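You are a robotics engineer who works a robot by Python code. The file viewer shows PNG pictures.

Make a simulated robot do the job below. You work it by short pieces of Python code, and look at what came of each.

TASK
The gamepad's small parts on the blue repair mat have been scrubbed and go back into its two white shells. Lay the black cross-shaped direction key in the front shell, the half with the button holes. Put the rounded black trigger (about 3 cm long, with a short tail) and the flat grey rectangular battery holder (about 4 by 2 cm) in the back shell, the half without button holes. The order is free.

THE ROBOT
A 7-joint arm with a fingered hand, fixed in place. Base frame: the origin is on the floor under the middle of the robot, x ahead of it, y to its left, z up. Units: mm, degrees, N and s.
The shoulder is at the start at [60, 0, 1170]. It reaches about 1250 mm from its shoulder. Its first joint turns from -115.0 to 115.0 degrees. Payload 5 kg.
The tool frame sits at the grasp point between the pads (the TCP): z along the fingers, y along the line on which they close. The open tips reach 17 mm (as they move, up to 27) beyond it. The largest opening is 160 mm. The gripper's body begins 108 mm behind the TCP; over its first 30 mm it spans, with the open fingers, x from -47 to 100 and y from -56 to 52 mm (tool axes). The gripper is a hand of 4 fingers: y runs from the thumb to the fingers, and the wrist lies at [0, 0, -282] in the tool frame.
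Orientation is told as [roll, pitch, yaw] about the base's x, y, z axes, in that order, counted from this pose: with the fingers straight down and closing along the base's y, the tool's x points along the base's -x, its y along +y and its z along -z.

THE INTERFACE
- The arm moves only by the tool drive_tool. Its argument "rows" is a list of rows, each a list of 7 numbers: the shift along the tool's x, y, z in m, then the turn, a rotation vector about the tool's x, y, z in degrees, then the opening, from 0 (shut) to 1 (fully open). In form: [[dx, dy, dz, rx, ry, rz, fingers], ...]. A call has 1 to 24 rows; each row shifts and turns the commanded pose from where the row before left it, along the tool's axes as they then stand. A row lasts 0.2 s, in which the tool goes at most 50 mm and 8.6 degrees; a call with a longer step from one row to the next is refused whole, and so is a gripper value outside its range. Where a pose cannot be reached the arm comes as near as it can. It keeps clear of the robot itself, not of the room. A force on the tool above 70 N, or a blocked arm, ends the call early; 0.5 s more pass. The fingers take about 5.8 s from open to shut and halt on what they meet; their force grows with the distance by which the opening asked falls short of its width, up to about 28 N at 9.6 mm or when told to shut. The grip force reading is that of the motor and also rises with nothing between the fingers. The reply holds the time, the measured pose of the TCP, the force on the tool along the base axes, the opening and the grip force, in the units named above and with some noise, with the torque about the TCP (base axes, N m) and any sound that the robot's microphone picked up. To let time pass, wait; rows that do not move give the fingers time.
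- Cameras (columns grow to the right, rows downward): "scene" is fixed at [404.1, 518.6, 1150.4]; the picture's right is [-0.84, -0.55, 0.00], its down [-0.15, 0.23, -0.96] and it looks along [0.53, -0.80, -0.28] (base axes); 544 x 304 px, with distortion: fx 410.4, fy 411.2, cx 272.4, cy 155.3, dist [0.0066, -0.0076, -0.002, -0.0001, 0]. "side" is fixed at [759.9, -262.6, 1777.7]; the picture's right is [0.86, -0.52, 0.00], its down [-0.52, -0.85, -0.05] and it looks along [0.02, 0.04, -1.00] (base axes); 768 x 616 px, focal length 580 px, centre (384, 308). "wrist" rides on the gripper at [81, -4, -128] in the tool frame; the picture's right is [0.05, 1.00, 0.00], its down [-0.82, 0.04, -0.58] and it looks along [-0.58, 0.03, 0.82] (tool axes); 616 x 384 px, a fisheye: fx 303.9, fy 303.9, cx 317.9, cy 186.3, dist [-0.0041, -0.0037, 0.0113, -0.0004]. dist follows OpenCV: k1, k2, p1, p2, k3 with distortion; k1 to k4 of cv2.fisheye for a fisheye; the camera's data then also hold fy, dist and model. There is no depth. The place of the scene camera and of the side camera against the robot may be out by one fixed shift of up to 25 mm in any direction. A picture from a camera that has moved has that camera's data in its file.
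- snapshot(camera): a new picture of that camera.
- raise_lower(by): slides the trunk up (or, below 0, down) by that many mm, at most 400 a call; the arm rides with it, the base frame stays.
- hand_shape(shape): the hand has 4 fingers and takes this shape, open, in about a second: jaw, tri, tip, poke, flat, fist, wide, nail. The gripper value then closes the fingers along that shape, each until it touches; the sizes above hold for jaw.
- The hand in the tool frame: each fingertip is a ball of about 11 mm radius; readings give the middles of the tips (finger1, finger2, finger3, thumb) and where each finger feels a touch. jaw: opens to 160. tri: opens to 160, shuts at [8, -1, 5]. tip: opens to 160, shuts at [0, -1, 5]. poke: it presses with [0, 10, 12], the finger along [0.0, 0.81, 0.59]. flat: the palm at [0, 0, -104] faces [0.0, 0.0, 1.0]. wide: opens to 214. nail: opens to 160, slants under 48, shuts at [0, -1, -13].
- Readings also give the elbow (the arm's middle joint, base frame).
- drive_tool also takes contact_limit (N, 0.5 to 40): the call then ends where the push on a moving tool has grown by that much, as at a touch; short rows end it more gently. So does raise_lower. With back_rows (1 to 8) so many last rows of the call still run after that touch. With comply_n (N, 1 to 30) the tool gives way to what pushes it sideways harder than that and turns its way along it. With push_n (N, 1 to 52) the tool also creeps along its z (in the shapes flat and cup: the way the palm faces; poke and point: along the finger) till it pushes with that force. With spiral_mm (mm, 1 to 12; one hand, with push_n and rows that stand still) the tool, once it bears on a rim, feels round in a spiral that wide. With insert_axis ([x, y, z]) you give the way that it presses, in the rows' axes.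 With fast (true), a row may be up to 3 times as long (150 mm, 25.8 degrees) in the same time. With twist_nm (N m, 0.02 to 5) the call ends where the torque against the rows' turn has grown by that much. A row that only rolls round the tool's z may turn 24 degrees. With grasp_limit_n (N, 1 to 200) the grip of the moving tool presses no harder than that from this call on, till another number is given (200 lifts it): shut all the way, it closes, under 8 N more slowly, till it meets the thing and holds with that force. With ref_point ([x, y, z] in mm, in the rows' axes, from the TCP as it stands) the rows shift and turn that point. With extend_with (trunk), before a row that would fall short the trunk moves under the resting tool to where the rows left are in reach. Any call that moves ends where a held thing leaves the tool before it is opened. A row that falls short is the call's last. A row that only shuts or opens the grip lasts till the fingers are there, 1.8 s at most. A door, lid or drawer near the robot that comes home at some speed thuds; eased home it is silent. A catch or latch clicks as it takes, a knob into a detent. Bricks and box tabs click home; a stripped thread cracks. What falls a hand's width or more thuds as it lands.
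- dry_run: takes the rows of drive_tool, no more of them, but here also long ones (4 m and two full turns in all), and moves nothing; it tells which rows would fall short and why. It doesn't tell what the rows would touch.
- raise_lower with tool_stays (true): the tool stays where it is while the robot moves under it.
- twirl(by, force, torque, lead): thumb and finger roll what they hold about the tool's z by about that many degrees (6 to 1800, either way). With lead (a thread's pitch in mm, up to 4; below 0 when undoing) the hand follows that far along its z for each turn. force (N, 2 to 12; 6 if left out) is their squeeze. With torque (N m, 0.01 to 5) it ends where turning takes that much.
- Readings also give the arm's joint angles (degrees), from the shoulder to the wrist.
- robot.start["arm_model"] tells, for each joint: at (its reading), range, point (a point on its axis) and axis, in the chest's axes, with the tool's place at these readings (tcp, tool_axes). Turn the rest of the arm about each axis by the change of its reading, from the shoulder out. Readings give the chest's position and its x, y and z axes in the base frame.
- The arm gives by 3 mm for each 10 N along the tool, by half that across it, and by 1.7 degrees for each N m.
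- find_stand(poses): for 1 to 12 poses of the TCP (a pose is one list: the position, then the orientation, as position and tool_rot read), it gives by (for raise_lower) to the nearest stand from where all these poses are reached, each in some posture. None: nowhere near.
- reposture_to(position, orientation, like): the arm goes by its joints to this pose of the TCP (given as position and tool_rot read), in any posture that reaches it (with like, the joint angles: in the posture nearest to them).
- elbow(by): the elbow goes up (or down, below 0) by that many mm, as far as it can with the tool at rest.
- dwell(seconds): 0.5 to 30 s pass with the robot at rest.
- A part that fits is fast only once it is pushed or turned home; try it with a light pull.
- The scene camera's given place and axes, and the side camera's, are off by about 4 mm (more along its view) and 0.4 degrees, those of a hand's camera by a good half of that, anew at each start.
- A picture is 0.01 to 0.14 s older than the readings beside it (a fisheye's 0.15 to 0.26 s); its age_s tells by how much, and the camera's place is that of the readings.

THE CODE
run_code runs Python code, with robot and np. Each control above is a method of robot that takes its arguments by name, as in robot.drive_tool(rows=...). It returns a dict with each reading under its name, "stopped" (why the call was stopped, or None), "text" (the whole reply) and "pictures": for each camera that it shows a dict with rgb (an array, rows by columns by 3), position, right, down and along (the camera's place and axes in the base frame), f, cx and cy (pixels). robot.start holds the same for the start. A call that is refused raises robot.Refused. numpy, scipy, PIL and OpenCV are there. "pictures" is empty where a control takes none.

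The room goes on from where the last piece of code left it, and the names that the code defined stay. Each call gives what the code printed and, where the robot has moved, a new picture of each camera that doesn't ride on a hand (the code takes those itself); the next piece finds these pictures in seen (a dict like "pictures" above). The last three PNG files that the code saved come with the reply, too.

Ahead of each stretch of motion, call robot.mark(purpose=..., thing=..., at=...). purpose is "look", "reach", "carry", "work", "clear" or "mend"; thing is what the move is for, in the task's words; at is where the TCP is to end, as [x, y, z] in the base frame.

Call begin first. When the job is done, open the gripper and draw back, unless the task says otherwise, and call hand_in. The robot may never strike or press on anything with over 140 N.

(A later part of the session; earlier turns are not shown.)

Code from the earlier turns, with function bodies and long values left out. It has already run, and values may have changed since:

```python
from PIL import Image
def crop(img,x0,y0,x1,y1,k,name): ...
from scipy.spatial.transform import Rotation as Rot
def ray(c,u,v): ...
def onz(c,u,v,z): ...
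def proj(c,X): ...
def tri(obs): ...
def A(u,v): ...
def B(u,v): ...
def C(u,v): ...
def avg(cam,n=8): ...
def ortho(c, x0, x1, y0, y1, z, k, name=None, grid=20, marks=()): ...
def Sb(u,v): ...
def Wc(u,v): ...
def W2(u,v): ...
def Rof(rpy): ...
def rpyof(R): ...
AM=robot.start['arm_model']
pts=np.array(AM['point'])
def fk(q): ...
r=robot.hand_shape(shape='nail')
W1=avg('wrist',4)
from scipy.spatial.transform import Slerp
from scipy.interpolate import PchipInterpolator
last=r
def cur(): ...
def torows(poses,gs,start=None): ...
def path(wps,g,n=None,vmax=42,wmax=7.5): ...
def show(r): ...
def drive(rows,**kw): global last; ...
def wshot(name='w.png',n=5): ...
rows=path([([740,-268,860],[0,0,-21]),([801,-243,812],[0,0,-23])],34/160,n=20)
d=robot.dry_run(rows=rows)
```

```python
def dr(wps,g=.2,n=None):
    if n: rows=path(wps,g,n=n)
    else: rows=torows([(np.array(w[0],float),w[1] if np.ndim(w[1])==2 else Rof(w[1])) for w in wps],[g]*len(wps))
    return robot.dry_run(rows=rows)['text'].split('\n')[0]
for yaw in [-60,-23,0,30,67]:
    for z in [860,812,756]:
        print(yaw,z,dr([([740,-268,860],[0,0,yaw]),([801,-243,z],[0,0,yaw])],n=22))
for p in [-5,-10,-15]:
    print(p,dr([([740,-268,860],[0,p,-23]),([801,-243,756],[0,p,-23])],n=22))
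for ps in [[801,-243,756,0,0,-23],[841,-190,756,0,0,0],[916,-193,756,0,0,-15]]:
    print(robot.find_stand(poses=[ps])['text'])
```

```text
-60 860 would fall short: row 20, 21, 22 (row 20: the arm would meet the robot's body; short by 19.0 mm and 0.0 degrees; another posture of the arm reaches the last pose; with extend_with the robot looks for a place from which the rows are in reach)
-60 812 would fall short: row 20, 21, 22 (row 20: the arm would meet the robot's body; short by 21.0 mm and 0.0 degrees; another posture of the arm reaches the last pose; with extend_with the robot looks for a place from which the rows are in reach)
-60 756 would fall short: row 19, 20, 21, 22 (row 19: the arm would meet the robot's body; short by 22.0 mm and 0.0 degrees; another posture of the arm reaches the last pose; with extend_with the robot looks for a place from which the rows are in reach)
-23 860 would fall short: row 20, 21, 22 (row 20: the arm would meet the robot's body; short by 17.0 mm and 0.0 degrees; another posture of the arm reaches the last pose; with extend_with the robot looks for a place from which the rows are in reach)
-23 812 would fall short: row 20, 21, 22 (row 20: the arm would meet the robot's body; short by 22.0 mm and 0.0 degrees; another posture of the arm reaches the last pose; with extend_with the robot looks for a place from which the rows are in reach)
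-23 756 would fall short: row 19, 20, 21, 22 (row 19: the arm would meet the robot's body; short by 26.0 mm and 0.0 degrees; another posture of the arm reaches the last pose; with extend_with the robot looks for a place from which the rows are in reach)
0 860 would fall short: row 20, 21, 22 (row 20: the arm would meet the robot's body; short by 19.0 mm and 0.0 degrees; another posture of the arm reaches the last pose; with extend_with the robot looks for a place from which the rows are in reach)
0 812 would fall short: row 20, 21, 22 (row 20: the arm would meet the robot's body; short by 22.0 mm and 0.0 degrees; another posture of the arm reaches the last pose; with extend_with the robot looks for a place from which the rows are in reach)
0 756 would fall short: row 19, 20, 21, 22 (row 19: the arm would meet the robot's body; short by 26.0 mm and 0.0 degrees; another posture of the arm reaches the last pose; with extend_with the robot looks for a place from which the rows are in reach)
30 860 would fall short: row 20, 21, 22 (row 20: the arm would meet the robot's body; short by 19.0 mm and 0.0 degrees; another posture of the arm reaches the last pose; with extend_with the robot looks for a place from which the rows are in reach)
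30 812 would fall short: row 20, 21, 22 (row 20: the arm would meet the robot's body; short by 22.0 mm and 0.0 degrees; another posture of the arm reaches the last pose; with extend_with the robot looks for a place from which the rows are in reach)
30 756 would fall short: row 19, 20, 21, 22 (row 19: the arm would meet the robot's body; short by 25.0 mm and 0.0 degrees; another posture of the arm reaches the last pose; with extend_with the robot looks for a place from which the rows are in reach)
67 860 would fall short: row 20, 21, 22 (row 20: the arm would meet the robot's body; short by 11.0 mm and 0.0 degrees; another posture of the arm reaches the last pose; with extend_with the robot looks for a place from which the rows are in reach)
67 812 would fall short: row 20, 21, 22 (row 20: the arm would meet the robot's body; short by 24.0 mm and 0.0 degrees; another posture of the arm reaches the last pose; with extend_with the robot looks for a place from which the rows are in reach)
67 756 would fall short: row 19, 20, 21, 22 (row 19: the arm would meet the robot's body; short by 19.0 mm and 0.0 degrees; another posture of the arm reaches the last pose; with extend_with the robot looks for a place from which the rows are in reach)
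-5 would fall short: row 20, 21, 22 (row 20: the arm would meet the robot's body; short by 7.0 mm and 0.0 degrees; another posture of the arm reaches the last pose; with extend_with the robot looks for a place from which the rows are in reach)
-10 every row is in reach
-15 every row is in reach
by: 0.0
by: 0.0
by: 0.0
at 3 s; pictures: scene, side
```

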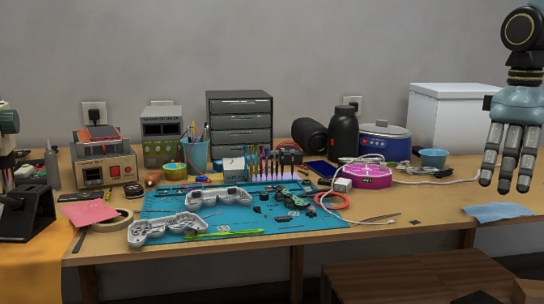

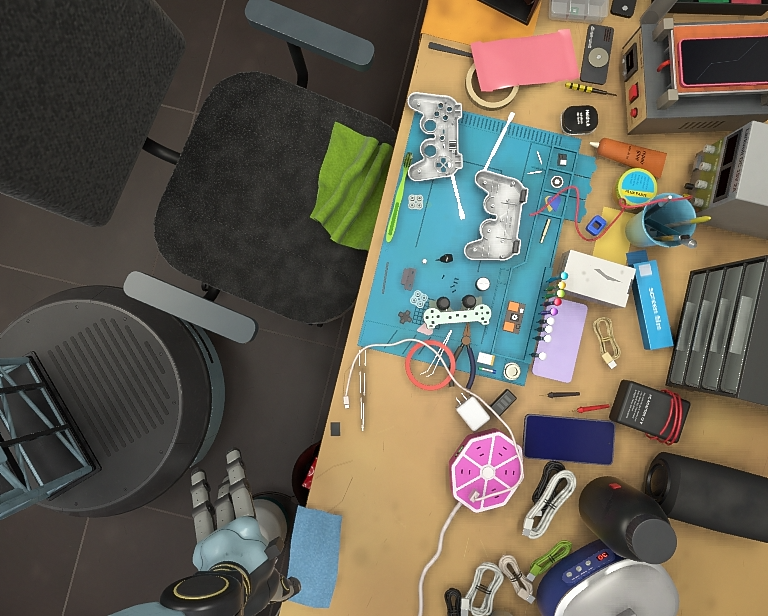

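```python
def ik(q,p,R,chest=None,it=30):
    chest=np.array(last['chest position']) if chest is None else chest
    q=np.array(q,float)
    for _ in range(it):
        a,B_,_o=fk(q);e=np.r_[p-chest-a,300*Rot.from_matrix(R@B_.T).as_rotvec()]
        if np.linalg.norm(e)<.05:break
        J=np.zeros((6,7))
        for i in range(7):
            qq=q.copy();qq[i]+=.01;a2,B2,_o=fk(qq);J[:,i]=np.r_[a2-a,300*Rot.from_matrix(B2@B_.T).as_rotvec()]/.01
        dq=J.T@np.linalg.solve(J@J.T+.05*np.eye(6),e);q+=dq*min(1,5/np.abs(dq).max())
    return q,np.linalg.norm(e)
import re
def lin(p1,rpy,n=24):
    p0,Ra=cur();sl=Slerp([0,1],Rot.from_matrix([Ra,Rof(rpy)]))
    return [(p0+(np.array(p1)-p0)*t,sl(t).as_matrix()) for t in np.arange(1,n+1)/n]
for tgt,rpy in [([900,-200,860],[0,0,0]),([900,0,860],[0,0,0]),([850,300,860],[0,0,0]),([700,-600,860],[0,0,0]),([450,-800,860],[0,0,0]),([900,-200,1050],[0,0,0]),([900,-200,650],[0,0,0]),([1050,-200,780],[0,-20,0]),([1050,-200,780],[0,-35,0])]:
    ps=lin(tgt,rpy);t=robot.dry_run(rows=torows(ps,[.2]*24))['text'].split('\n')[0]
    m=re.search(r'\(row (\d+): ([^;]*)',t);k=int(m.group(1)) if m else 24
    q=last['joint angles']
    for p_,R_ in ps[:k]: q,e=ik(q,p_,R_)
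    print(tgt,rpy,k,m.group(2) if m else 'ok',ps[k-1][0],q,fk(q)[2][3],t[:60])
```

```text
[900, -200, 860] [0, 0, 0] 18 the arm would meet the robot's body [ 784.4 -253.   864. ] [ 34.6  46.5  24.2  84.2 -21.5  53.9 -94.4] [ 390.2 -206.4  315.2] would fall short: row 18, 19, 20, 21, 22, 23, 24 (row 18: th
[900, 0, 860] [0, 0, 0] 15 the arm would meet the robot's body [ 726.5 -154.5  866. ] [ 31.3  38.8  25.1  99.2 -21.4  46.7 -86.2] [ 362.6 -162.3  364.8] would fall short: row 15, 16, 17, 18, 19, 20, 21, 22, 23, 24
[850, 300, 860] [0, 0, 0] 12 the arm would meet the robot's body [643.7 -55.9 868. ] [ 27.1  30.5  26.8 114.7 -21.1  39.4 -77. ] [ 324.  -113.   410.6] would fall short: row 12, 13, 14, 15, 16, 17, 18, 19, 20, 21
[700, -600, 860] [0, 0, 0] 24 ok [ 700. -600.  860.] [  53.7   59.1   23.    58.5  -21.5   66.1 -122.4] [ 338.8 -351.6  222.6] every row is in reach
[450, -800, 860] [0, 0, 0] 24 ok [ 450. -800.  860.] [  73.8   60.8   22.5   54.7  -21.2   67.9 -144. ] [ 202.9 -432.3  208.8] every row is in reach
[900, -200, 1050] [0, 0, 0] 18 the arm would meet the robot's body [ 784.4 -253.  1006.5] [ 36.8  39.2  28.4  78.7 -19.1  66.8 -96.3] [ 348.6 -189.9  362.8] would fall short: row 18, 19, 20, 21, 22, 23, 24 (row 18: th
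[900, -200, 650] [0, 0, 0] 18 the arm would meet the robot's body [ 784.4 -253.   706.5] [ 31.5  57.6  19.1  84.1 -24.2  42.4 -92.6] [ 445.6 -219.2  233. ] would fall short: row 18, 19, 20, 21, 22, 23, 24 (row 18: th
[1050, -200, 780] [0, -20, 0] 16 the arm would meet the robot's body [ 845.8 -270.6  812. ] [ 35.1  50.7  22.9  84.4 -21.5  36.3 -95.9] [ 406.4 -222.8  285.3] would fall short: row 16, 17, 18, 19, 20, 21, 22, 23, 24 (ro
[1050, -200, 780] [0, -35, 0] 19 the arm would meet the robot's body [ 922.4 -244.1  800. ] [ 31.9  53.3  21.2  84.1 -20.   19.3 -95.3] [ 428.4 -211.1  265.9] would fall short: row 19, 20, 21, 22, 23, 24 (row 19: the ar
at 3 s; pictures: scene, side
```

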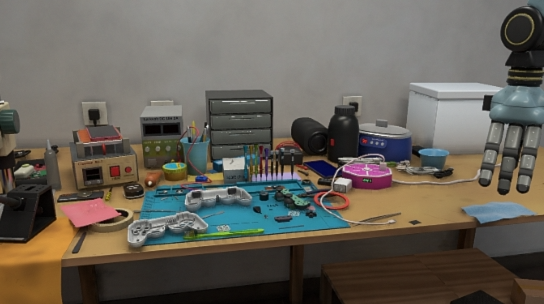

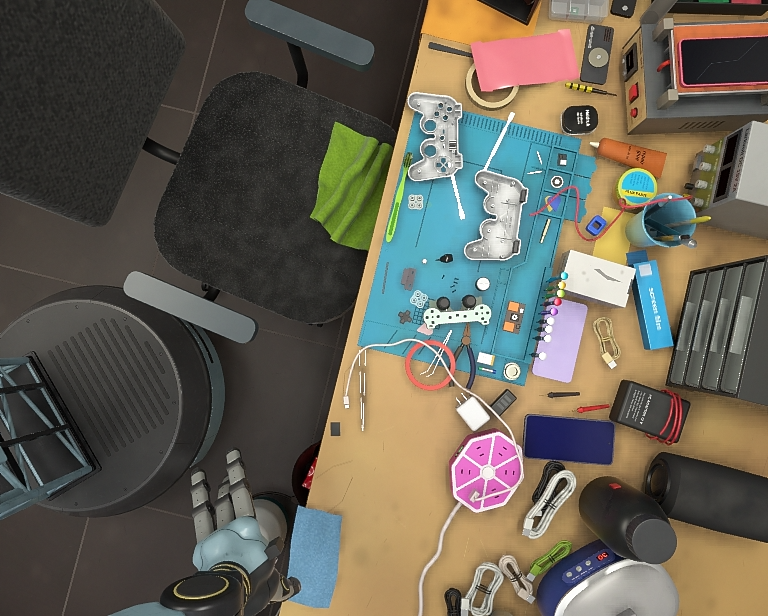

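```python
def multi(wps,ns):
    p0,Ra=cur();out=[]
    for (p1,rpy),n in zip(wps,ns):
        Rb=rpy if np.ndim(rpy)==2 else Rof(rpy);sl=Slerp([0,1],Rot.from_matrix([Ra,Rb]))
        out+=[(p0+(np.array(p1)-p0)*t,sl(t).as_matrix()) for t in np.arange(1,n+1)/n];p0,Ra=np.array(p1,float),Rb
    return out
def test(wps,ns):
    ps=multi(wps,ns);t=robot.dry_run(rows=torows(ps,[.2]*len(ps)))['text'].split('\n')[0]
    m=re.search(r'\(row (\d+): ([^;]*)',t);k=int(m.group(1)) if m else len(ps)
    q=last['joint angles']
    for p_,R_ in ps[:k]: q,e=ik(q,p_,R_)
    print([w[0] for w in wps],'->',ps[k-1][0],q,'\n    ',t)
Z=[0,0,0]
test([([750,-600,860],Z),([930,-300,860],Z),([980,0,860],Z)],[2,11,11])
test([([750,-600,860],Z),([801,-243,812],Z)],[2,22])
test([([560,-100,860],Z),([560,200,860],Z),([801,-243,812],Z)],[8,8,8])
test([([500,-100,860],Z),([450,200,860],Z),([801,-243,812],Z)],[8,8,8])
test([([801,-243,812],Z)],[1])
test([([916,-193,812],Z)],[1])
test([([916,-193,812],Z)],[24])
test([([700,500,860],Z)],[24])
test([([600,-400,400],Z),([700,200,400],Z)],[2,22])
test([([600,-400,1200],Z),([700,200,1200],Z)],[2,22])
```

```text
[[750, -600, 860], [930, -300, 860], [980, 0, 860]] -> [ 782.7 -545.5  860. ] [  46.1   63.3   22.9   49.5  -21.7   70.5 -117.7] 
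     would fall short: row 4, 5, 6, 7, 8, 9, 10, 11, 12, 13, 14, 15, 16, 17, 18, 19, 20, 21, 22, 23, 24 (row 4: the arm would meet the robot's body; short by 10.0 mm and 0.0 degrees; another posture of the arm reaches the last pose; with extend_with the robot looks for a place from which the rows are in reach)
[[750, -600, 860], [801, -243, 812]] -> [ 791.7 -307.9  820.7] [ 36.4  51.8  22.5  79.4 -22.1  53.2 -98.4] 
     would fall short: row 20, 21, 22, 23, 24 (row 20: the arm would meet the robot's body; short by 9.0 mm and 0.0 degrees; another posture of the arm reaches the last pose; with extend_with the robot looks for a place from which the rows are in reach)
[[560, -100, 860], [560, 200, 860], [801, -243, 812]] -> [560.   12.5 860. ] [ 22.4  24.4  27.7 127.2 -20.8  32.6 -69.1] 
     would fall short: row 11, 12, 13, 14, 15, 16, 17, 18, 19, 20, 21, 22, 23, 24 (row 11: the arm would meet the robot's body; short by 18.0 mm and 0.0 degrees; another posture of the arm reaches the last pose; with extend_with the robot looks for a place from which the rows are in reach)
[[500, -100, 860], [450, 200, 860], [801, -243, 812]] -> [475.  50. 860.] [ 20.4  18.1  30.1 138.3 -19.7  27.4 -63.8] 
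     would fall short: row 12, 13, 14, 15, 16, 17, 18, 19, 20, 21, 22, 23, 24 (row 12: the arm would meet the robot's body; short by 18.0 mm and 0.0 degrees; another posture of the arm reaches the last pose; with extend_with the robot looks for a place from which the rows are in reach)
[[801, -243, 812]] -> [ 801. -243.  812.] [ 32.2  51.1  22.6  82.3 -22.6  51.1 -92.9] 
     would fall short: row 1 (row 1: the arm would meet the robot's body; short by 34.0 mm and 0.0 degrees; another posture of the arm reaches the last pose; with extend_with the robot looks for a place from which the rows are in reach)
[[916, -193, 812]] -> [ 916. -193.  812.] [ 23.2  61.9  22.7  59.2 -22.5  62.8 -91.4] 
     would fall short: row 1 (row 1: the arm would meet the robot's body; short by 156.0 mm and 0.0 degrees; another posture of the arm reaches the last pose; with extend_with the robot looks for a place from which the rows are in reach)
[[916, -193, 812]] -> [ 796.4 -247.7  828. ] [ 33.   49.7  23.   82.8 -22.2  52.  -93.5] 
     would fall short: row 18, 19, 20, 21, 22, 23, 24 (row 18: the arm would meet the robot's body; short by 23.0 mm and 0.0 degrees; another posture of the arm reaches the last pose; with extend_with the robot looks for a place from which the rows are in reach)
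[[700, 500, 860]] -> [557.8   6.1 868.6] [ 24.4  23.4  29.  127.4 -20.5  33.5 -70.1] 
     would fall short: row 11, 12, 13, 14, 15, 16, 17, 18, 19, 20, 21, 22, 23, 24 (row 11: the arm would meet the robot's body; short by 10.0 mm and 0.0 degrees; another posture of the arm reaches the last pose; with extend_with the robot looks for a place from which the rows are in reach)
[[600, -400, 400], [700, 200, 400]] -> [ 645.5 -127.3  400. ] [ 14.7  77.8   3.   94.9 -21.6   7.9 -82.7] 
     would fall short: row 12, 13, 14, 15, 16, 17, 18, 19, 20, 21, 22, 23, 24 (row 12: the arm would meet the robot's body; short by 28.0 mm and 0.0 degrees; another posture of the arm reaches the last pose; with extend_with the robot looks for a place from which the rows are in reach)
[[600, -400, 1200], [700, 200, 1200]] -> [ 663.6  -18.2 1200. ] [ 36.1  15.2  42.6  91.7 -10.5  77.2 -82.2] 
     would fall short: row 16, 17, 18, 19, 20, 21, 22, 23, 24 (row 16: the arm would meet the robot's body; short by 28.0 mm and 0.0 degrees; another posture of the arm reaches the last pose; with extend_with the robot looks for a place from which the rows are in reach)
at 3 s; pictures: scene, side
```

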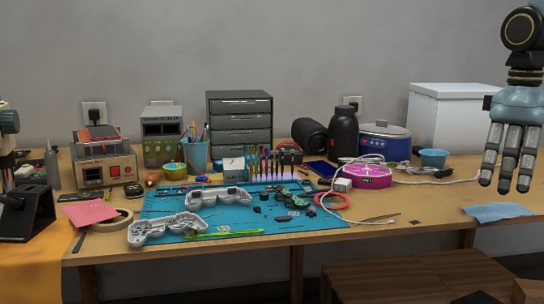

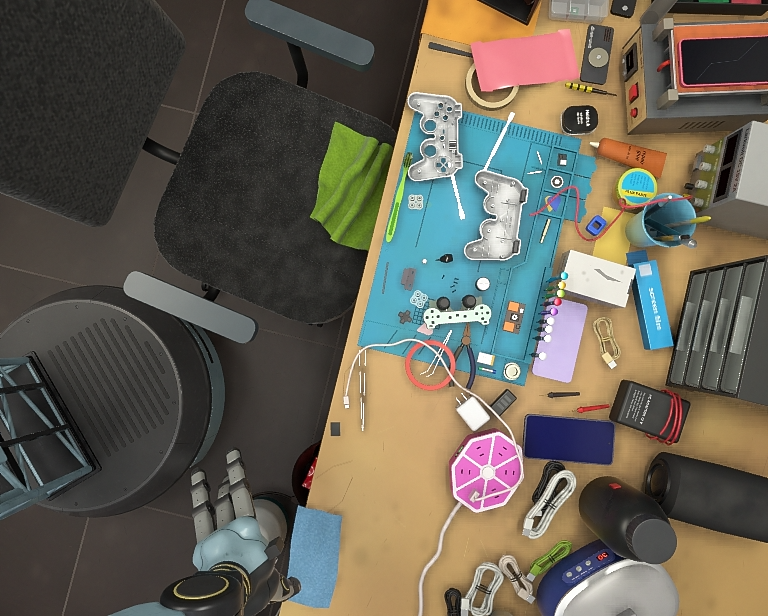

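```python
import time
t0=time.time()
azs=[-50,-40,-30,-25,-20,-15,-10,-5,0,5,10,20,30,45]
print('      ',azs)
for rr in [780,900]:
    for z in [660,760,860]:
        print(rr,z,[robot.find_stand(poses=[[60+rr*np.cos(np.radians(a)),rr*np.sin(np.radians(a)),z,0,0,0]]).get('by') for a in azs],round(time.time()-t0))
```

```text
[-50, -40, -30, -25, -20, -15, -10, -5, 0, 5, 10, 20, 30, 45]
780 660 [-100.0, -100.0, -100.0, -100.0, -100.0, -100.0, -100.0, -100.0, -100.0, -100.0, -100.0, -100.0, -100.0, -100.0] 1
780 760 [0.0, 0.0, 0.0, 0.0, 0.0, 0.0, 0.0, 0.0, 0.0, 0.0, 0.0, 0.0, 0.0, 0.0] 1
780 860 [0.0, 0.0, 0.0, 0.0, 0.0, 0.0, 0.0, 0.0, 0.0, 0.0, 0.0, 0.0, 0.0, 0.0] 2
900 660 [-100.0, -100.0, -100.0, -100.0, -100.0, -100.0, -100.0, -100.0, -100.0, -100.0, -100.0, -100.0, -100.0, -100.0] 2
900 760 [0.0, 0.0, 0.0, 0.0, 0.0, 0.0, 0.0, 0.0, 0.0, 0.0, 0.0, 0.0, 0.0, 0.0] 3
900 860 [0.0, 0.0, 0.0, 0.0, 0.0, 0.0, 0.0, 0.0, 0.0, 0.0, 0.0, 0.0, 0.0, 0.0] 4
at 3 s; pictures: scene, side
```

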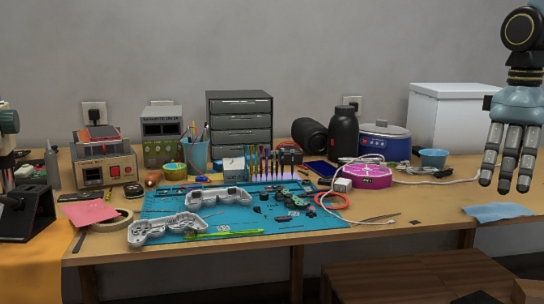

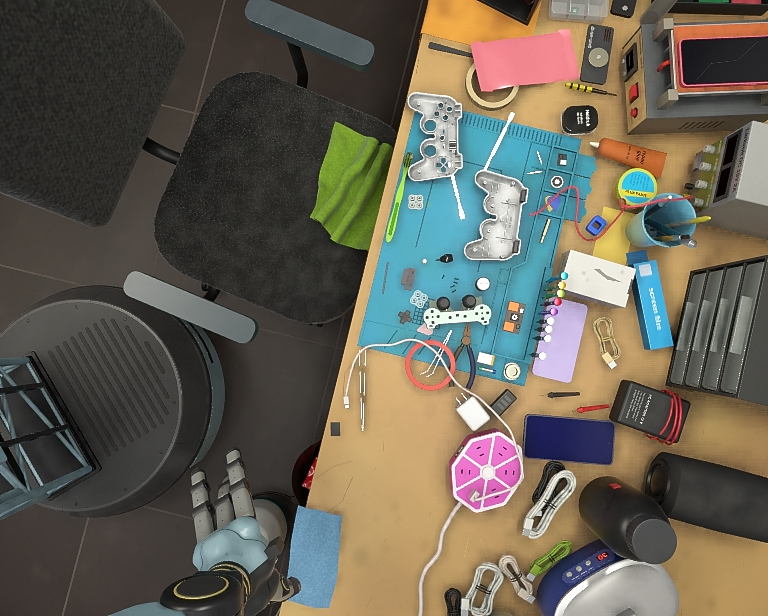

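```python
def pol(a,rr,z): return [round(60+rr*np.cos(np.radians(a))),round(rr*np.sin(np.radians(a))),z]
def test2(wps,ns):
    ps=multi(wps,ns);d=robot.dry_run(rows=torows(ps,[.2]*len(ps)));t=d['text'].split('\n')[0]
    m=re.search(r'\(row (\d+): ([^;]*;[^;]*)',t);k=int(m.group(1)) if m else len(ps)
    p=ps[k-1][0];print([w[0] for w in wps],'->',k,p,'az',round(np.degrees(np.arctan2(p[1],p[0]-60)),1),'r',round(np.hypot(p[1],p[0]-60)),m.group(2) if m else 'ok',t[:50]);return d
test2([(pol(-50,780,660),Z)],[24])
test2([(pol(-50,900,660),Z)],[24])
test2([(pol(-70,780,400),Z)],[24])
test2([(pol(-70,500,100),Z)],[24])
for a in [-70,-60,-55,-50,-45,-40,-35,-30]:
    d=test2([(pol(a,700,790),Z),(pol(a,975,790),Z)],[2,22])
print(d)
for rr in [700,800,900,940]:
    test2([(pol(-60,rr,790),Z),(pol(-40,rr,790),Z),(pol(-20,rr,790),Z),(pol(0,rr,790),Z)],[1,8,8,7])
```

```text
[[561, -598, 660]] -> 24 [ 561. -598.  660.] az -50.0 r 780 ok every row is in reach
[[639, -689, 660]] -> 24 [ 639. -689.  660.] az -50.0 r 900 ok every row is in reach
[[327, -733, 400]] -> 24 [ 327. -733.  400.] az -70.0 r 780 ok every row is in reach
[[231, -470, 100]] -> 24 [ 231. -470.  100.] az -70.0 r 500 the arm would meet the robot's body; short by 32.0 mm and 0.0 degrees would fall short: row 24 (row 24: the arm would me
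[[299, -658, 790], [393, -916, 790]] -> 24 [ 393. -916.  790.] az -70.0 r 975 the arm is stretched; short by 11.0 mm and 0.0 degrees would fall short: row 24 (row 24: the arm is stret
[[410, -606, 790], [548, -844, 790]] -> 24 [ 548. -844.  790.] az -60.0 r 975 the arm is stretched; short by 12.0 mm and 0.0 degrees would fall short: row 24 (row 24: the arm is stret
[[462, -573, 790], [619, -799, 790]] -> 24 [ 619. -799.  790.] az -55.0 r 975 the arm is stretched; short by 12.0 mm and 0.0 degrees would fall short: row 24 (row 24: the arm is stret
[[510, -536, 790], [687, -747, 790]] -> 23 [ 679.  -737.4  790. ] az -50.0 r 963 the arm would meet the robot's body; short by 12.0 mm and 0.0 degrees would fall short: row 23, 24 (row 23: the arm woul
[[555, -495, 790], [749, -689, 790]] -> 22 [ 731.4 -671.4  790. ] az -45.0 r 949 the arm would meet the robot's body; short by 12.0 mm and 0.0 degrees would fall short: row 22, 23, 24 (row 22: the arm 
[[596, -450, 790], [807, -627, 790]] -> 20 [ 768.6 -594.8  790. ] az -40.0 r 925 the arm would meet the robot's body; short by 13.0 mm and 0.0 degrees would fall short: row 20, 21, 22, 23, 24 (row 20: 
[[633, -402, 790], [859, -559, 790]] -> 18 [ 797.4 -516.2  790. ] az -35.0 r 900 the arm would meet the robot's body; short by 7.0 mm and 0.0 degrees would fall short: row 18, 19, 20, 21, 22, 23, 24 (
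[[666, -350, 790], [904, -487, 790]] -> 15 [ 806.6 -431.   790. ] az -30.0 r 862 the arm would meet the robot's body; short by 11.0 mm and 0.0 degrees would fall short: row 15, 16, 17, 18, 19, 20, 21, 
{'stopped': None, 'text': "would fall short: row 15, 16, 17, 18, 19, 20, 21, 22, 23, 24 (row 15: the arm would meet the robot's body; short by 11.0 mm and 0.0 degrees; no clear posture reaches the last pose from here; it does with the tool turned by [0.0, -30.0, 0.0] degrees about the base axes; with extend_with the robot looks for a place from which the rows are in reach)\nfingertips at the last pose, as now bent (base frame): [[874.0, -363.0, 802.0], [904.0, -396.0, 782.0], [934.0, -363.0, 802.0], [904.0, -579.0, 785.0]]", 'would fall short': "row 15, 16, 17, 18, 19, 20, 21, 22, 23, 24 (row 15: the arm would meet the robot's body; short by 11.0 mm and 0.0 degrees; no clear posture reaches the last pose from here; it does with the tool turned by [0.0, -30.0, 0.0] degrees about the base axes; with extend_with the robot looks for a place from which the rows are in reach)", 'fingertips at the last pose, as now bent (base frame)': [[874.0, -363.0, 802.0], [904.0, -396.0, 782.0], [934.0, -363.0, 802.0], [904.0, -579.0, 785.0]], 'pictures': {}}
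[[410, -606, 790], [596, -450, 790], [718, -239, 790], [760, 0, 790]] -> 19 [ 730.  -170.7  790. ] az -14.3 r 691 the arm would meet the robot's body; short by 32.0 mm and 0.0 degrees would fall short: row 19, 20, 21, 22, 23, 24 (row 
[[460, -693, 790], [673, -514, 790], [812, -274, 790], [860, 0, 790]] -> 16 [ 794.6 -304.   790. ] az -22.5 r 795 the arm would meet the robot's body; short by 12.0 mm and 0.0 degrees would fall short: row 16, 17, 18, 19, 20, 21, 22, 
[[510, -779, 790], [749, -579, 790], [906, -308, 790], [960, 0, 790]] -> 12 [ 807.9 -477.4  790. ] az -32.6 r 887 the arm would meet the robot's body; short by 30.0 mm and 0.0 degrees would fall short: row 12, 13, 14, 15, 16, 17, 18, 
[[530, -814, 790], [780, -604, 790], [943, -321, 790], [1000, 0, 790]] -> 9 [ 780. -604.  790.] az -40.0 r 940 the arm would meet the robot's body; short by 40.0 mm and 0.0 degrees would fall short: row 9, 10, 11, 12, 13, 14, 15, 1
at 3 s; pictures: scene, side
```

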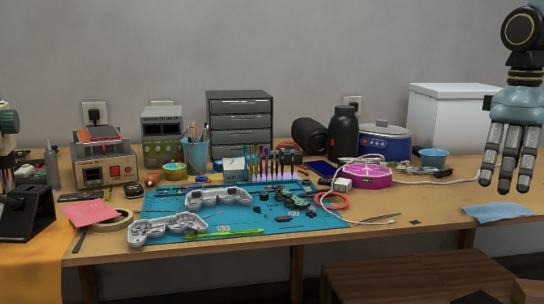

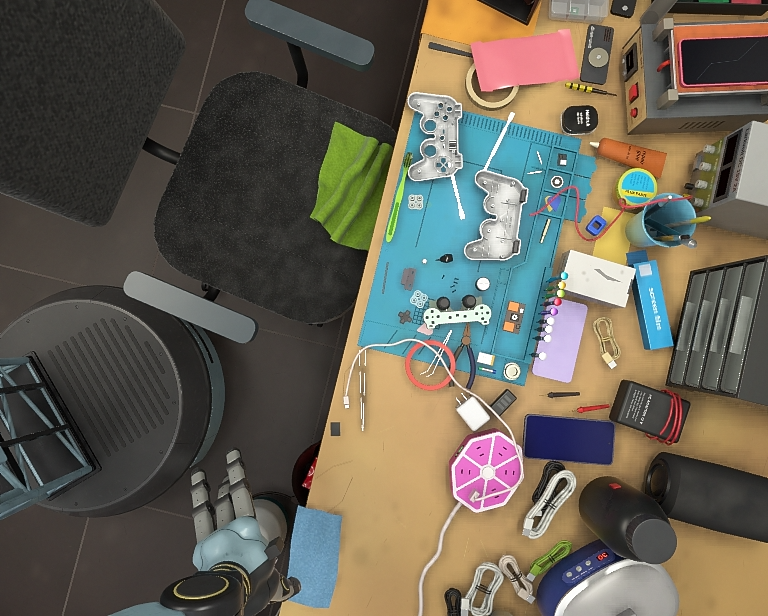

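```python
tp=np.array([795,-243,860.]);tr=[0,0,-23]
qg,e=ik([20,48,2,83,-2,49,-75],tp,Rof(tr));print(qg,e)
q0=np.array(last['joint angles'])
for t in np.linspace(0,1,9):
    a,B_,o=fk(q0+(qg-q0)*t);print(a+last['chest position'],rpyof(B_),o[3]+last['chest position'])
```

```text
[ 21.1  45.2   4.4  82.9  -4.   52.1 -82.5] 0.000861730136875103
[ 438.  -412.2  875.5] [ 0.1  0.  -0. ] [ 173.2 -239.3 1494.9]
[ 483.4 -409.2  874.2] [ 0.4 -0.1 -3.4] [ 203.5 -242.3 1483.9]
[ 529.3 -401.5  872.3] [ 0.7 -0.  -6.8] [ 235.3 -241.  1472.3]
[ 575.4 -388.7  870.1] [ 0.9  0.1 -9.9] [ 268.  -235.1 1460. ]
[ 621.4 -370.8  867.8] [  0.9   0.2 -12.9] [ 300.8 -224.6 1447.2]
[ 666.8 -347.5  865.4] [  0.8   0.3 -15.8] [ 333.  -209.2 1433.8]
[ 711.3 -318.5  863.2] [  0.6   0.3 -18.4] [ 364.1 -189.2 1419.9]
[ 754.2 -283.8  861.4] [  0.3   0.3 -20.8] [ 393.2 -164.6 1405.5]
[ 795. -243.  860.] [ -0.  -0. -23.] [ 419.8 -135.7 1390.6]
at 3 s; pictures: none, as the robot has not moved
```

```python
robot.mark(purpose='reach',thing='black cross-shaped direction key',at=[801,-243,756])
try:
    last=robot.reposture_to(position=[float(x) for x in tp],orientation=tr,like=[float(x) for x in qg]);print(last['text'])
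    W2_=wshot()
except robot.Refused as ex: print('refused',ex)
```

```text
refused it found no way there; nothing moved
at 3 s; pictures: scene, side
```

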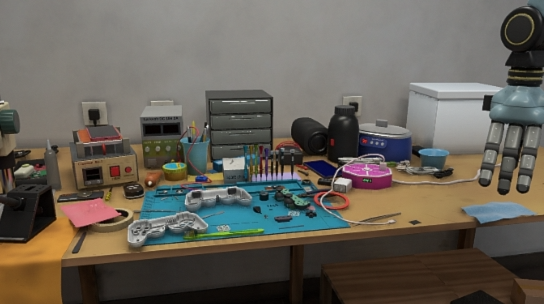

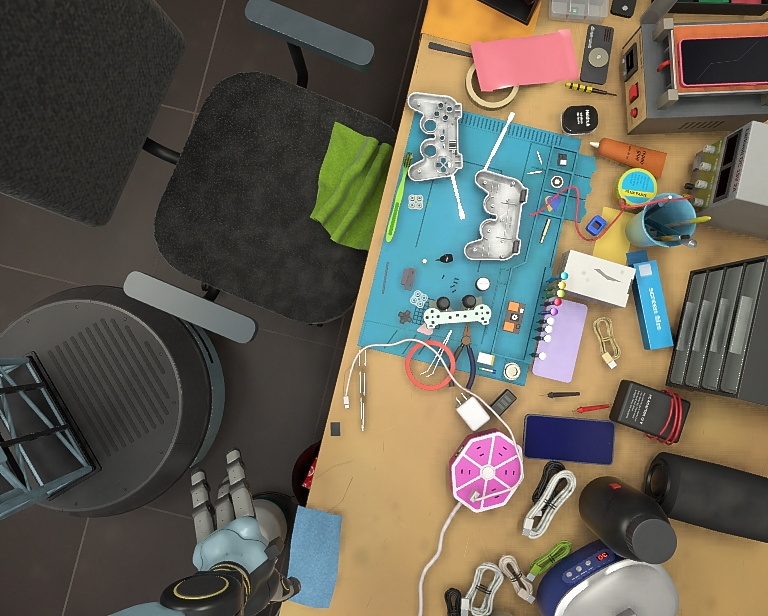

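```python
S1=avg('side')
im=np.clip((S1['rgb']/255.)**.6*255,0,255).astype(np.uint8)
crop(im,0,270,240,540,4,'a.png')
ps=multi([([801,-243,860],[0,0,-23])],[20])
for kw in [dict(extend_with='trunk')]:
    try: print(robot.dry_run(rows=torows(ps,[.2]*20),**kw)['text'])
    except Exception as ex: print(type(ex),ex)
# how far does the first joint go the other way?
test2([(pol(-60,900,860),Z),(pol(-90,900,860),[0,0,-30]),(pol(-120,900,860),[0,0,-60]),(pol(-150,900,860),[0,0,-90])],[1,7,8,8])
# high poses, small second joint
for z in [1300,1450,1600]:
    test2([(pol(-50,450,z),[0,-30,-40]),(pol(-10,450,z),[0,-30,0]),(pol(30,450,z),[0,-30,30]),(pol(70,450,z),[0,-30,60])],[1,7,8,8])
```

```text
would fall short: row 19, 20 (row 19: the arm would meet the robot's body; short by 10.0 mm and 1.0 degrees; another posture of the arm reaches the last pose; with extend_with the robot looks for a place from which the rows are in reach)
fingertips at the last pose, as now bent (base frame): [[822.0, -118.0, 873.0], [836.0, -160.0, 853.0], [877.0, -141.0, 873.0], [765.0, -328.0, 856.0]]
[[510, -779, 860], [60, -900, 860], [-390, -779, 860], [-719, -450, 860]] -> 18 [-472.2 -696.8  860. ] az -127.4 r 877 the arm would meet the robot's body; short by 15.0 mm and 1.0 degrees would fall short: row 18, 19, 20, 21, 22, 23, 24 (
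[[349, -345, 1300], [503, -78, 1300], [450, 225, 1300], [214, 423, 1300]] -> 1 [ 349. -345. 1300.] az -50.0 r 450 the arm would meet the robot's body; short by 83.0 mm and 10.0 degrees would fall short: row 1, 2, 3, 4, 5, 6, 7, 8, 9, 1
[[349, -345, 1450], [503, -78, 1450], [450, 225, 1450], [214, 423, 1450]] -> 1 [ 349. -345. 1450.] az -50.0 r 450 the arm would meet the robot's body; short by 125.0 mm and 10.0 degrees would fall short: row 1, 2, 3, 4, 5, 6, 7, 8, 9, 1
[[349, -345, 1600], [503, -78, 1600], [450, 225, 1600], [214, 423, 1600]] -> 9 [ 496.4  -40.1 1600. ] az -5.3 r 438 the arm would meet the robot's body; short by 11.0 mm and 1.0 degrees would fall short: row 9, 10, 11, 12, 13, 14, 15, 1
at 3 s; pictures: scene, side, a.png
```

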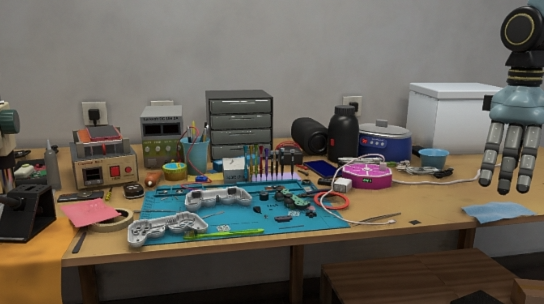

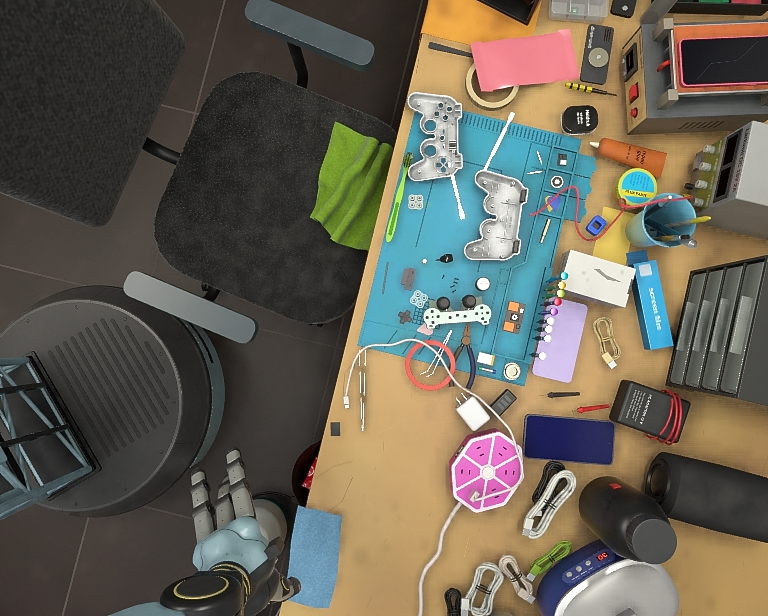

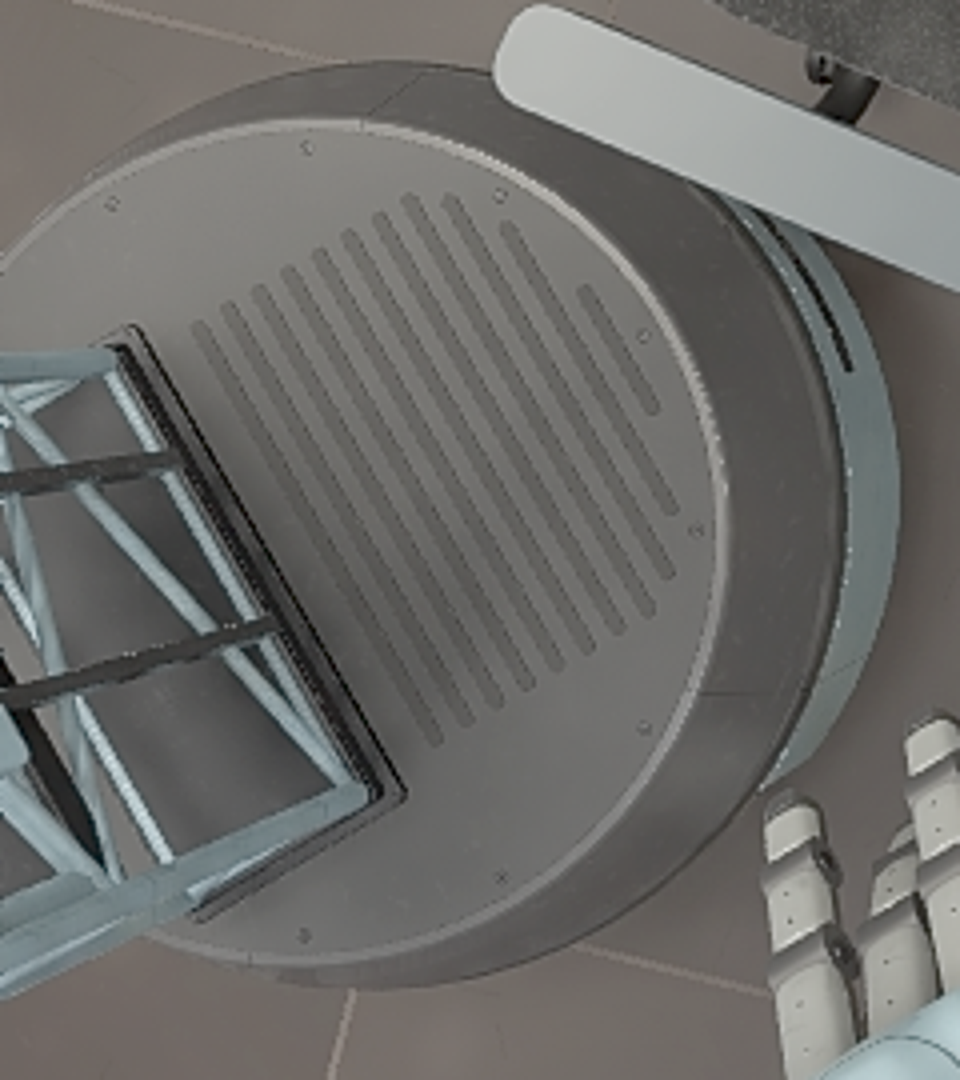

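```python
shoulder=np.array([60,0,1069.1])
def sph(az,el,d=950):
    a,e=np.radians([az,el]);w=shoulder+d*np.array([np.cos(e)*np.cos(a),np.cos(e)*np.sin(a),np.sin(e)])
    R=Rof([0,-max(0,el+10),az+40]);return w+282*R[:,2],R
for el in [-60,-50,-40,-30,-15,0,15,30,45,60,70,75,80]:
    azs=np.linspace(-64,2,23)
    ps=[sph(-66,el*.6,800)]+[sph(a,el) for a in azs]
    t=robot.dry_run(rows=torows(ps,[.2]*24))['text'].split('\n')[0]
    m=re.search(r'\(row (\d+): ([^;]*;[^;]*)',t)
    half=np.degrees(np.arccos((501**2+950**2-463**2)/(2*501*950)))
    off=np.degrees(np.arcsin(min(1,np.sin(np.radians(half))/np.cos(np.radians(el)))))
    if m: k=int(m.group(1));print(el,'row',k,'az',azs[k-2],'j1max',round(-azs[k-2]+off,1),m.group(2),t[17:t.find('(')])
    else: print(el,t)
```

```text
-60 row 2 az -64.0 j1max 83.1 the arm would meet the robot's body; short by 195.0 mm and 1.0 degrees  row 2, 3, 4, 5, 6, 7, 8, 9, 10, 11, 12, 13, 14, 15, 16, 17, 18, 19, 20, 21, 22, 23, 24 
-50 row 2 az -64.0 j1max 78.7 the arm would meet the robot's body; short by 107.0 mm and 1.0 degrees  row 2, 3, 4, 5, 6, 7, 8, 9, 10, 11, 12, 13, 14, 15, 16, 17, 18, 19, 20, 21, 22, 23, 24 
-40 row 2 az -64.0 j1max 76.3 the arm would meet the robot's body; short by 38.0 mm and 0.0 degrees  row 2, 3, 4, 5, 6, 7, 8, 9, 10, 11, 12, 13, 14, 15, 16, 17, 18, 19, 20, 21, 22, 23, 24 
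-30 row 5 az -55.0 j1max 65.9 the arm would meet the robot's body; short by 21.0 mm and 2.0 degrees  row 5, 6, 7, 8, 9, 10, 11, 12, 13, 14, 15, 16, 17, 18, 19, 20, 21, 22, 23, 24 
-15 row 8 az -46.0 j1max 55.7 the arm would meet the robot's body; short by 25.0 mm and 1.0 degrees  row 8, 9, 10, 11, 12, 13, 14, 15, 16, 17, 18, 19, 20, 21, 22, 23, 24 
0 row 8 az -46.0 j1max 55.4 the arm would meet the robot's body; short by 27.0 mm and 1.0 degrees  row 8, 9, 10, 11, 12, 13, 14, 15, 16, 17, 18, 19, 20, 21, 22, 23, 24 
15 row 8 az -46.0 j1max 55.7 the arm would meet the robot's body; short by 17.0 mm and 1.0 degrees  row 8, 9, 10, 11, 12, 13, 14, 15, 16, 17, 18, 19, 20, 21, 22, 23, 24 
30 row 9 az -43.0 j1max 53.9 the arm would meet the robot's body; short by 42.0 mm and 3.0 degrees  row 9, 10, 11, 12, 13, 14, 15, 16, 17, 18, 19, 20, 21, 22, 23, 24 
45 row 10 az -40.0 j1max 53.3 the arm would meet the robot's body; short by 35.0 mm and 2.0 degrees  row 10, 11, 12, 13, 14, 15, 16, 17, 18, 19, 20, 21, 22, 23, 24 
60 row 12 az -34.0 j1max 53.1 the arm would meet the robot's body; short by 12.0 mm and 1.0 degrees  row 12, 13, 14, 15, 16, 17, 18, 19, 20, 21, 22, 23, 24 
70 row 17 az -19.0 j1max 47.5 the arm would meet the robot's body; short by 10.0 mm and 1.0 degrees  row 17, 18, 19, 20, 21, 22, 23, 24 
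75 row 24 az 2.0 j1max 37.1 the arm would meet the robot's body; short by 9.0 mm and 1.0 degrees  row 24 
80 every row is in reach
at 3 s; pictures: scene, side
```

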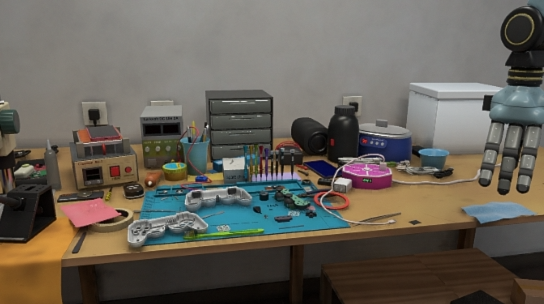

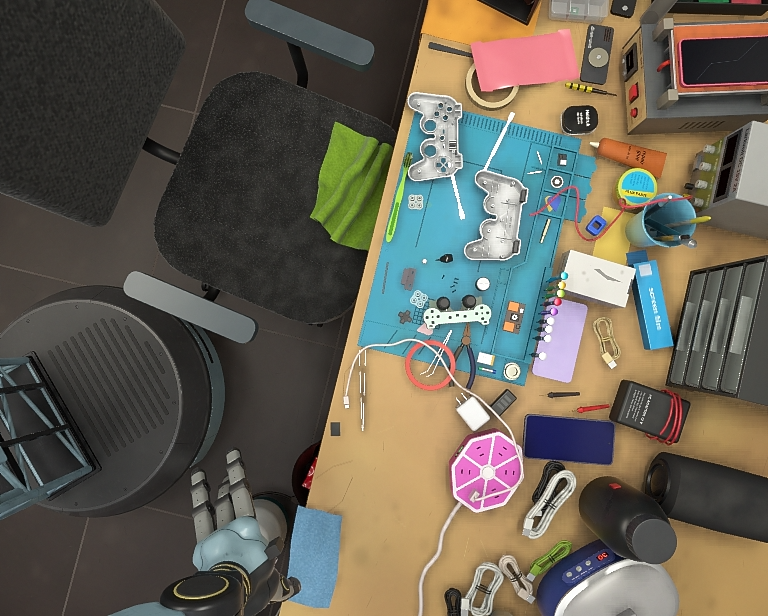

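```python
done=False
for seed in [[10,48,-12,83,10,52,-70],[0,50,-30,83,25,55,-60],[-10,60,-55,83,45,65,-50],None]:
    kw={}
    if seed: qq,e=ik(seed,tp,Rof(tr));kw=dict(like=[float(x) for x in qq]);print(qq)
    try:
        last=robot.reposture_to(position=[float(x) for x in tp],orientation=tr,**kw);print(last['text']);done=True;break
    except robot.Refused as ex: print('refused',ex)
if done: W2_=wshot()
```

```text
[ 14.1  45.2  -6.5  82.9   5.8  52.2 -89.3]
refused it found no way there; nothing moved
[  6.1  46.6 -19.2  82.9  17.3  53.5 -97. ]
refused it found no way there; nothing moved
[  -5.8   51.6  -39.5   82.9   35.8   58.4 -109. ]
refused it found no way there; nothing moved
refused it found no way there; nothing moved
at 3 s; pictures: scene, side
```

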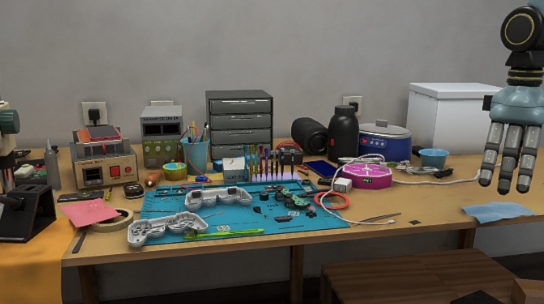

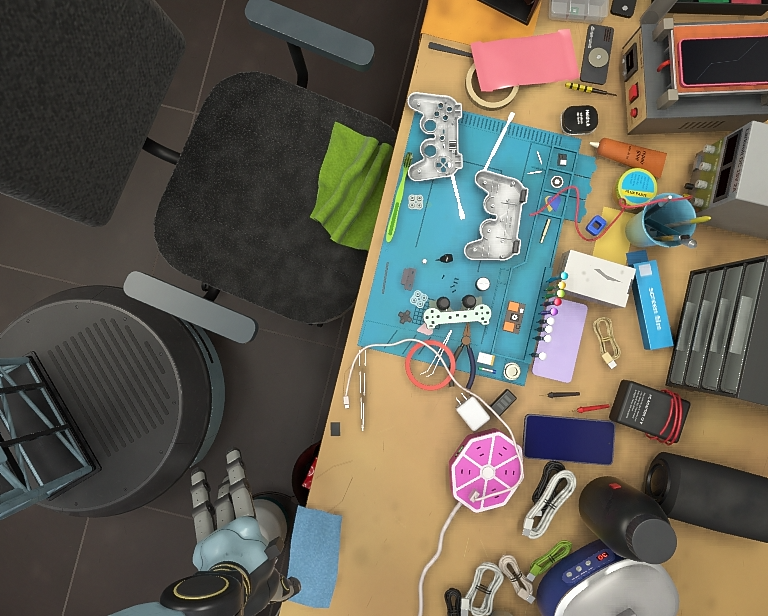

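```python
def verdict(p,rpy=Z):
    t=robot.dry_run(rows=torows([(np.array(p,float),rpy if np.ndim(rpy)==2 else Rof(rpy))],[.2]))['text'].split('\n')[0]
    return t if 'every' in t else '; '.join(t.split('; ')[2:-1])
for rr in [945,960]:
    for a in range(-60,11,5): print(rr,a,verdict(pol(a,rr,787)))
```

```text
945 -60 every row is in reach
945 -55 every row is in reach
945 -50 every row is in reach
945 -45 every row is in reach
945 -40 another posture of the arm reaches the last pose
945 -35 another posture of the arm reaches the last pose
945 -30 another posture of the arm reaches the last pose
945 -25 another posture of the arm reaches the last pose
945 -20 another posture of the arm reaches the last pose
945 -15 another posture of the arm reaches the last pose
945 -10 another posture of the arm reaches the last pose
945 -5 another posture of the arm reaches the last pose
945 0 another posture of the arm reaches the last pose
945 5 another posture of the arm reaches the last pose
945 10 another posture of the arm reaches the last pose
960 -60 every row is in reach
960 -55 every row is in reach
960 -50 the last pose is in reach with the trunk moved by 50.0 mm
960 -45 the last pose is in reach with the trunk moved by 50.0 mm
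960 -40 the last pose is in reach with the trunk moved by 50.0 mm
960 -35 another posture of the arm reaches the last pose
960 -30 another posture of the arm reaches the last pose
960 -25 another posture of the arm reaches the last pose
960 -20 another posture of the arm reaches the last pose
960 -15 another posture of the arm reaches the last pose
960 -10 another posture of the arm reaches the last pose
960 -5 another posture of the arm reaches the last pose
960 0 another posture of the arm reaches the last pose
960 5 another posture of the arm reaches the last pose
960 10 another posture of the arm reaches the last pose
at 3 s; pictures: scene, side
```

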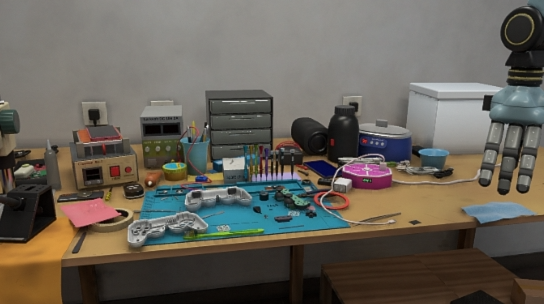

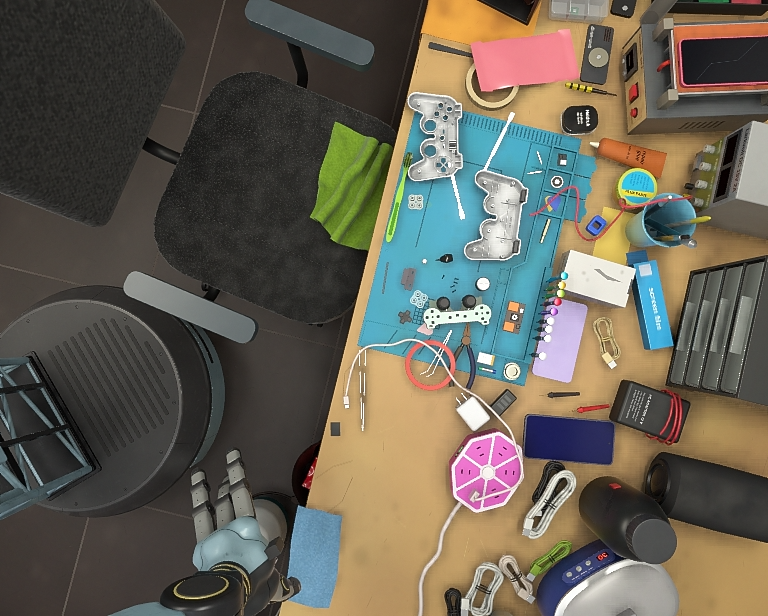

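```python
robot.mark(purpose='reach',thing='black cross-shaped direction key',at=[801,-243,756])
last=robot.raise_lower(by=50);show(last)
rows=path([([740,-268,865],[0,0,-21]),([801,-243,812],[0,0,-23])],34/160,n=20)
print(robot.dry_run(rows=rows)['text'])
d=test2([([801,-243,812],[0,0,-23]),([916,-193,760],[0,0,-23]),([999,-46,775],[0,-10,-23]),([1050,-160,775],[0,-18,-23])],[6,6,6,6])
```

```text
stopped None
time_s 4.0
position [437.8, -411.5, 926.8]
tool_rot [0.0, -0.1, 0.0]
ft_force [0.1, 0.7, -0.1]
ft_torque [0.01, -0.03, 0.0]
opening 160.1
grip_force 0.0
fingertips [[31.0, 124.3, -14.2], [0.1, 90.0, 6.2], [-29.5, 123.8, -14.1], [0.0, -93.1, 4.4]]
joint angles [68.6, 27.4, 25.5, 118.5, -18.8, 38.0, -120.7]
every row is in reach
fingertips at the last pose, as now bent (base frame): [[822.0, -117.0, 824.0], [836.0, -160.0, 804.0], [877.0, -141.0, 824.0], [765.0, -329.0, 806.0]]
[[801, -243, 812], [916, -193, 760], [999, -46, 775], [1050, -160, 775]] -> 24 [1050. -160.  775.] az -9.2 r 1003 ok every row is in reach
at 4 s; pictures: scene, side
```

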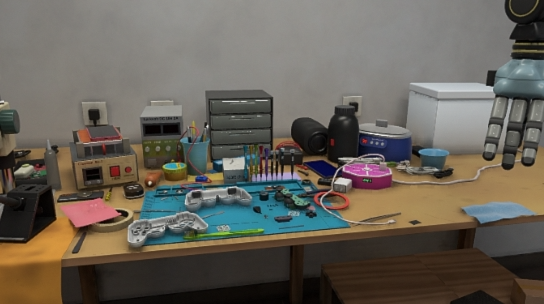

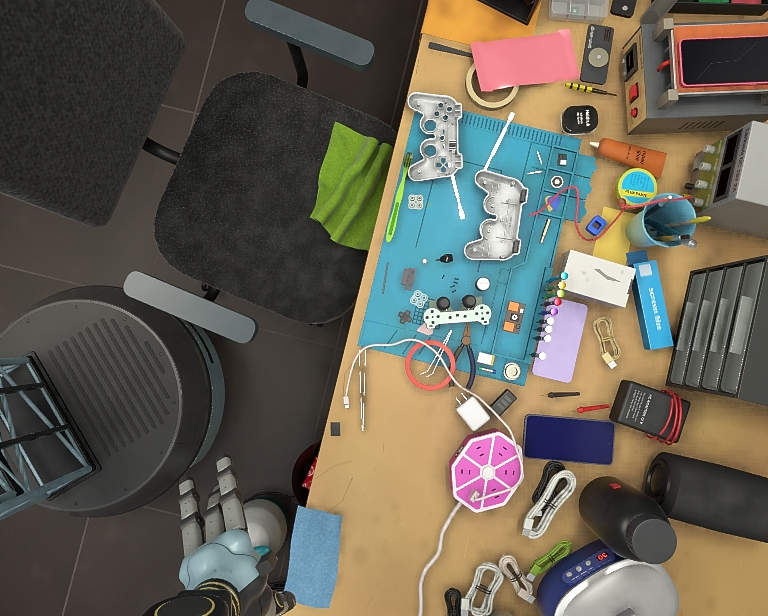

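```python
robot.mark(purpose='reach',thing='black cross-shaped direction key',at=[801,-243,756])
rows=path([([740,-268,865],[0,0,-21]),([801,-243,812],[0,0,-23])],34/160,n=22)
drive(rows)
W2_=wshot()
```

```text
stopped None
time_s 8.9
position [801.0, -242.3, 810.3]
tool_rot [-0.2, 0.1, -23.0]
ft_force [-0.3, -0.1, 0.1]
ft_torque [0.04, 0.01, 0.0]
opening 34.3
grip_force 0.1
fingertips [[29.8, 122.7, -12.8], [0.7, 26.3, -11.5], [-30.2, 123.1, -13.2], [-0.2, -28.9, -14.4]]
joint angles [28.2, 54.0, 16.0, 82.2, -18.0, 46.6, -73.1]
joints allow a turn about the tool's z of [290.0, -120.0]
at 9 s; pictures: scene, side, w.png
```

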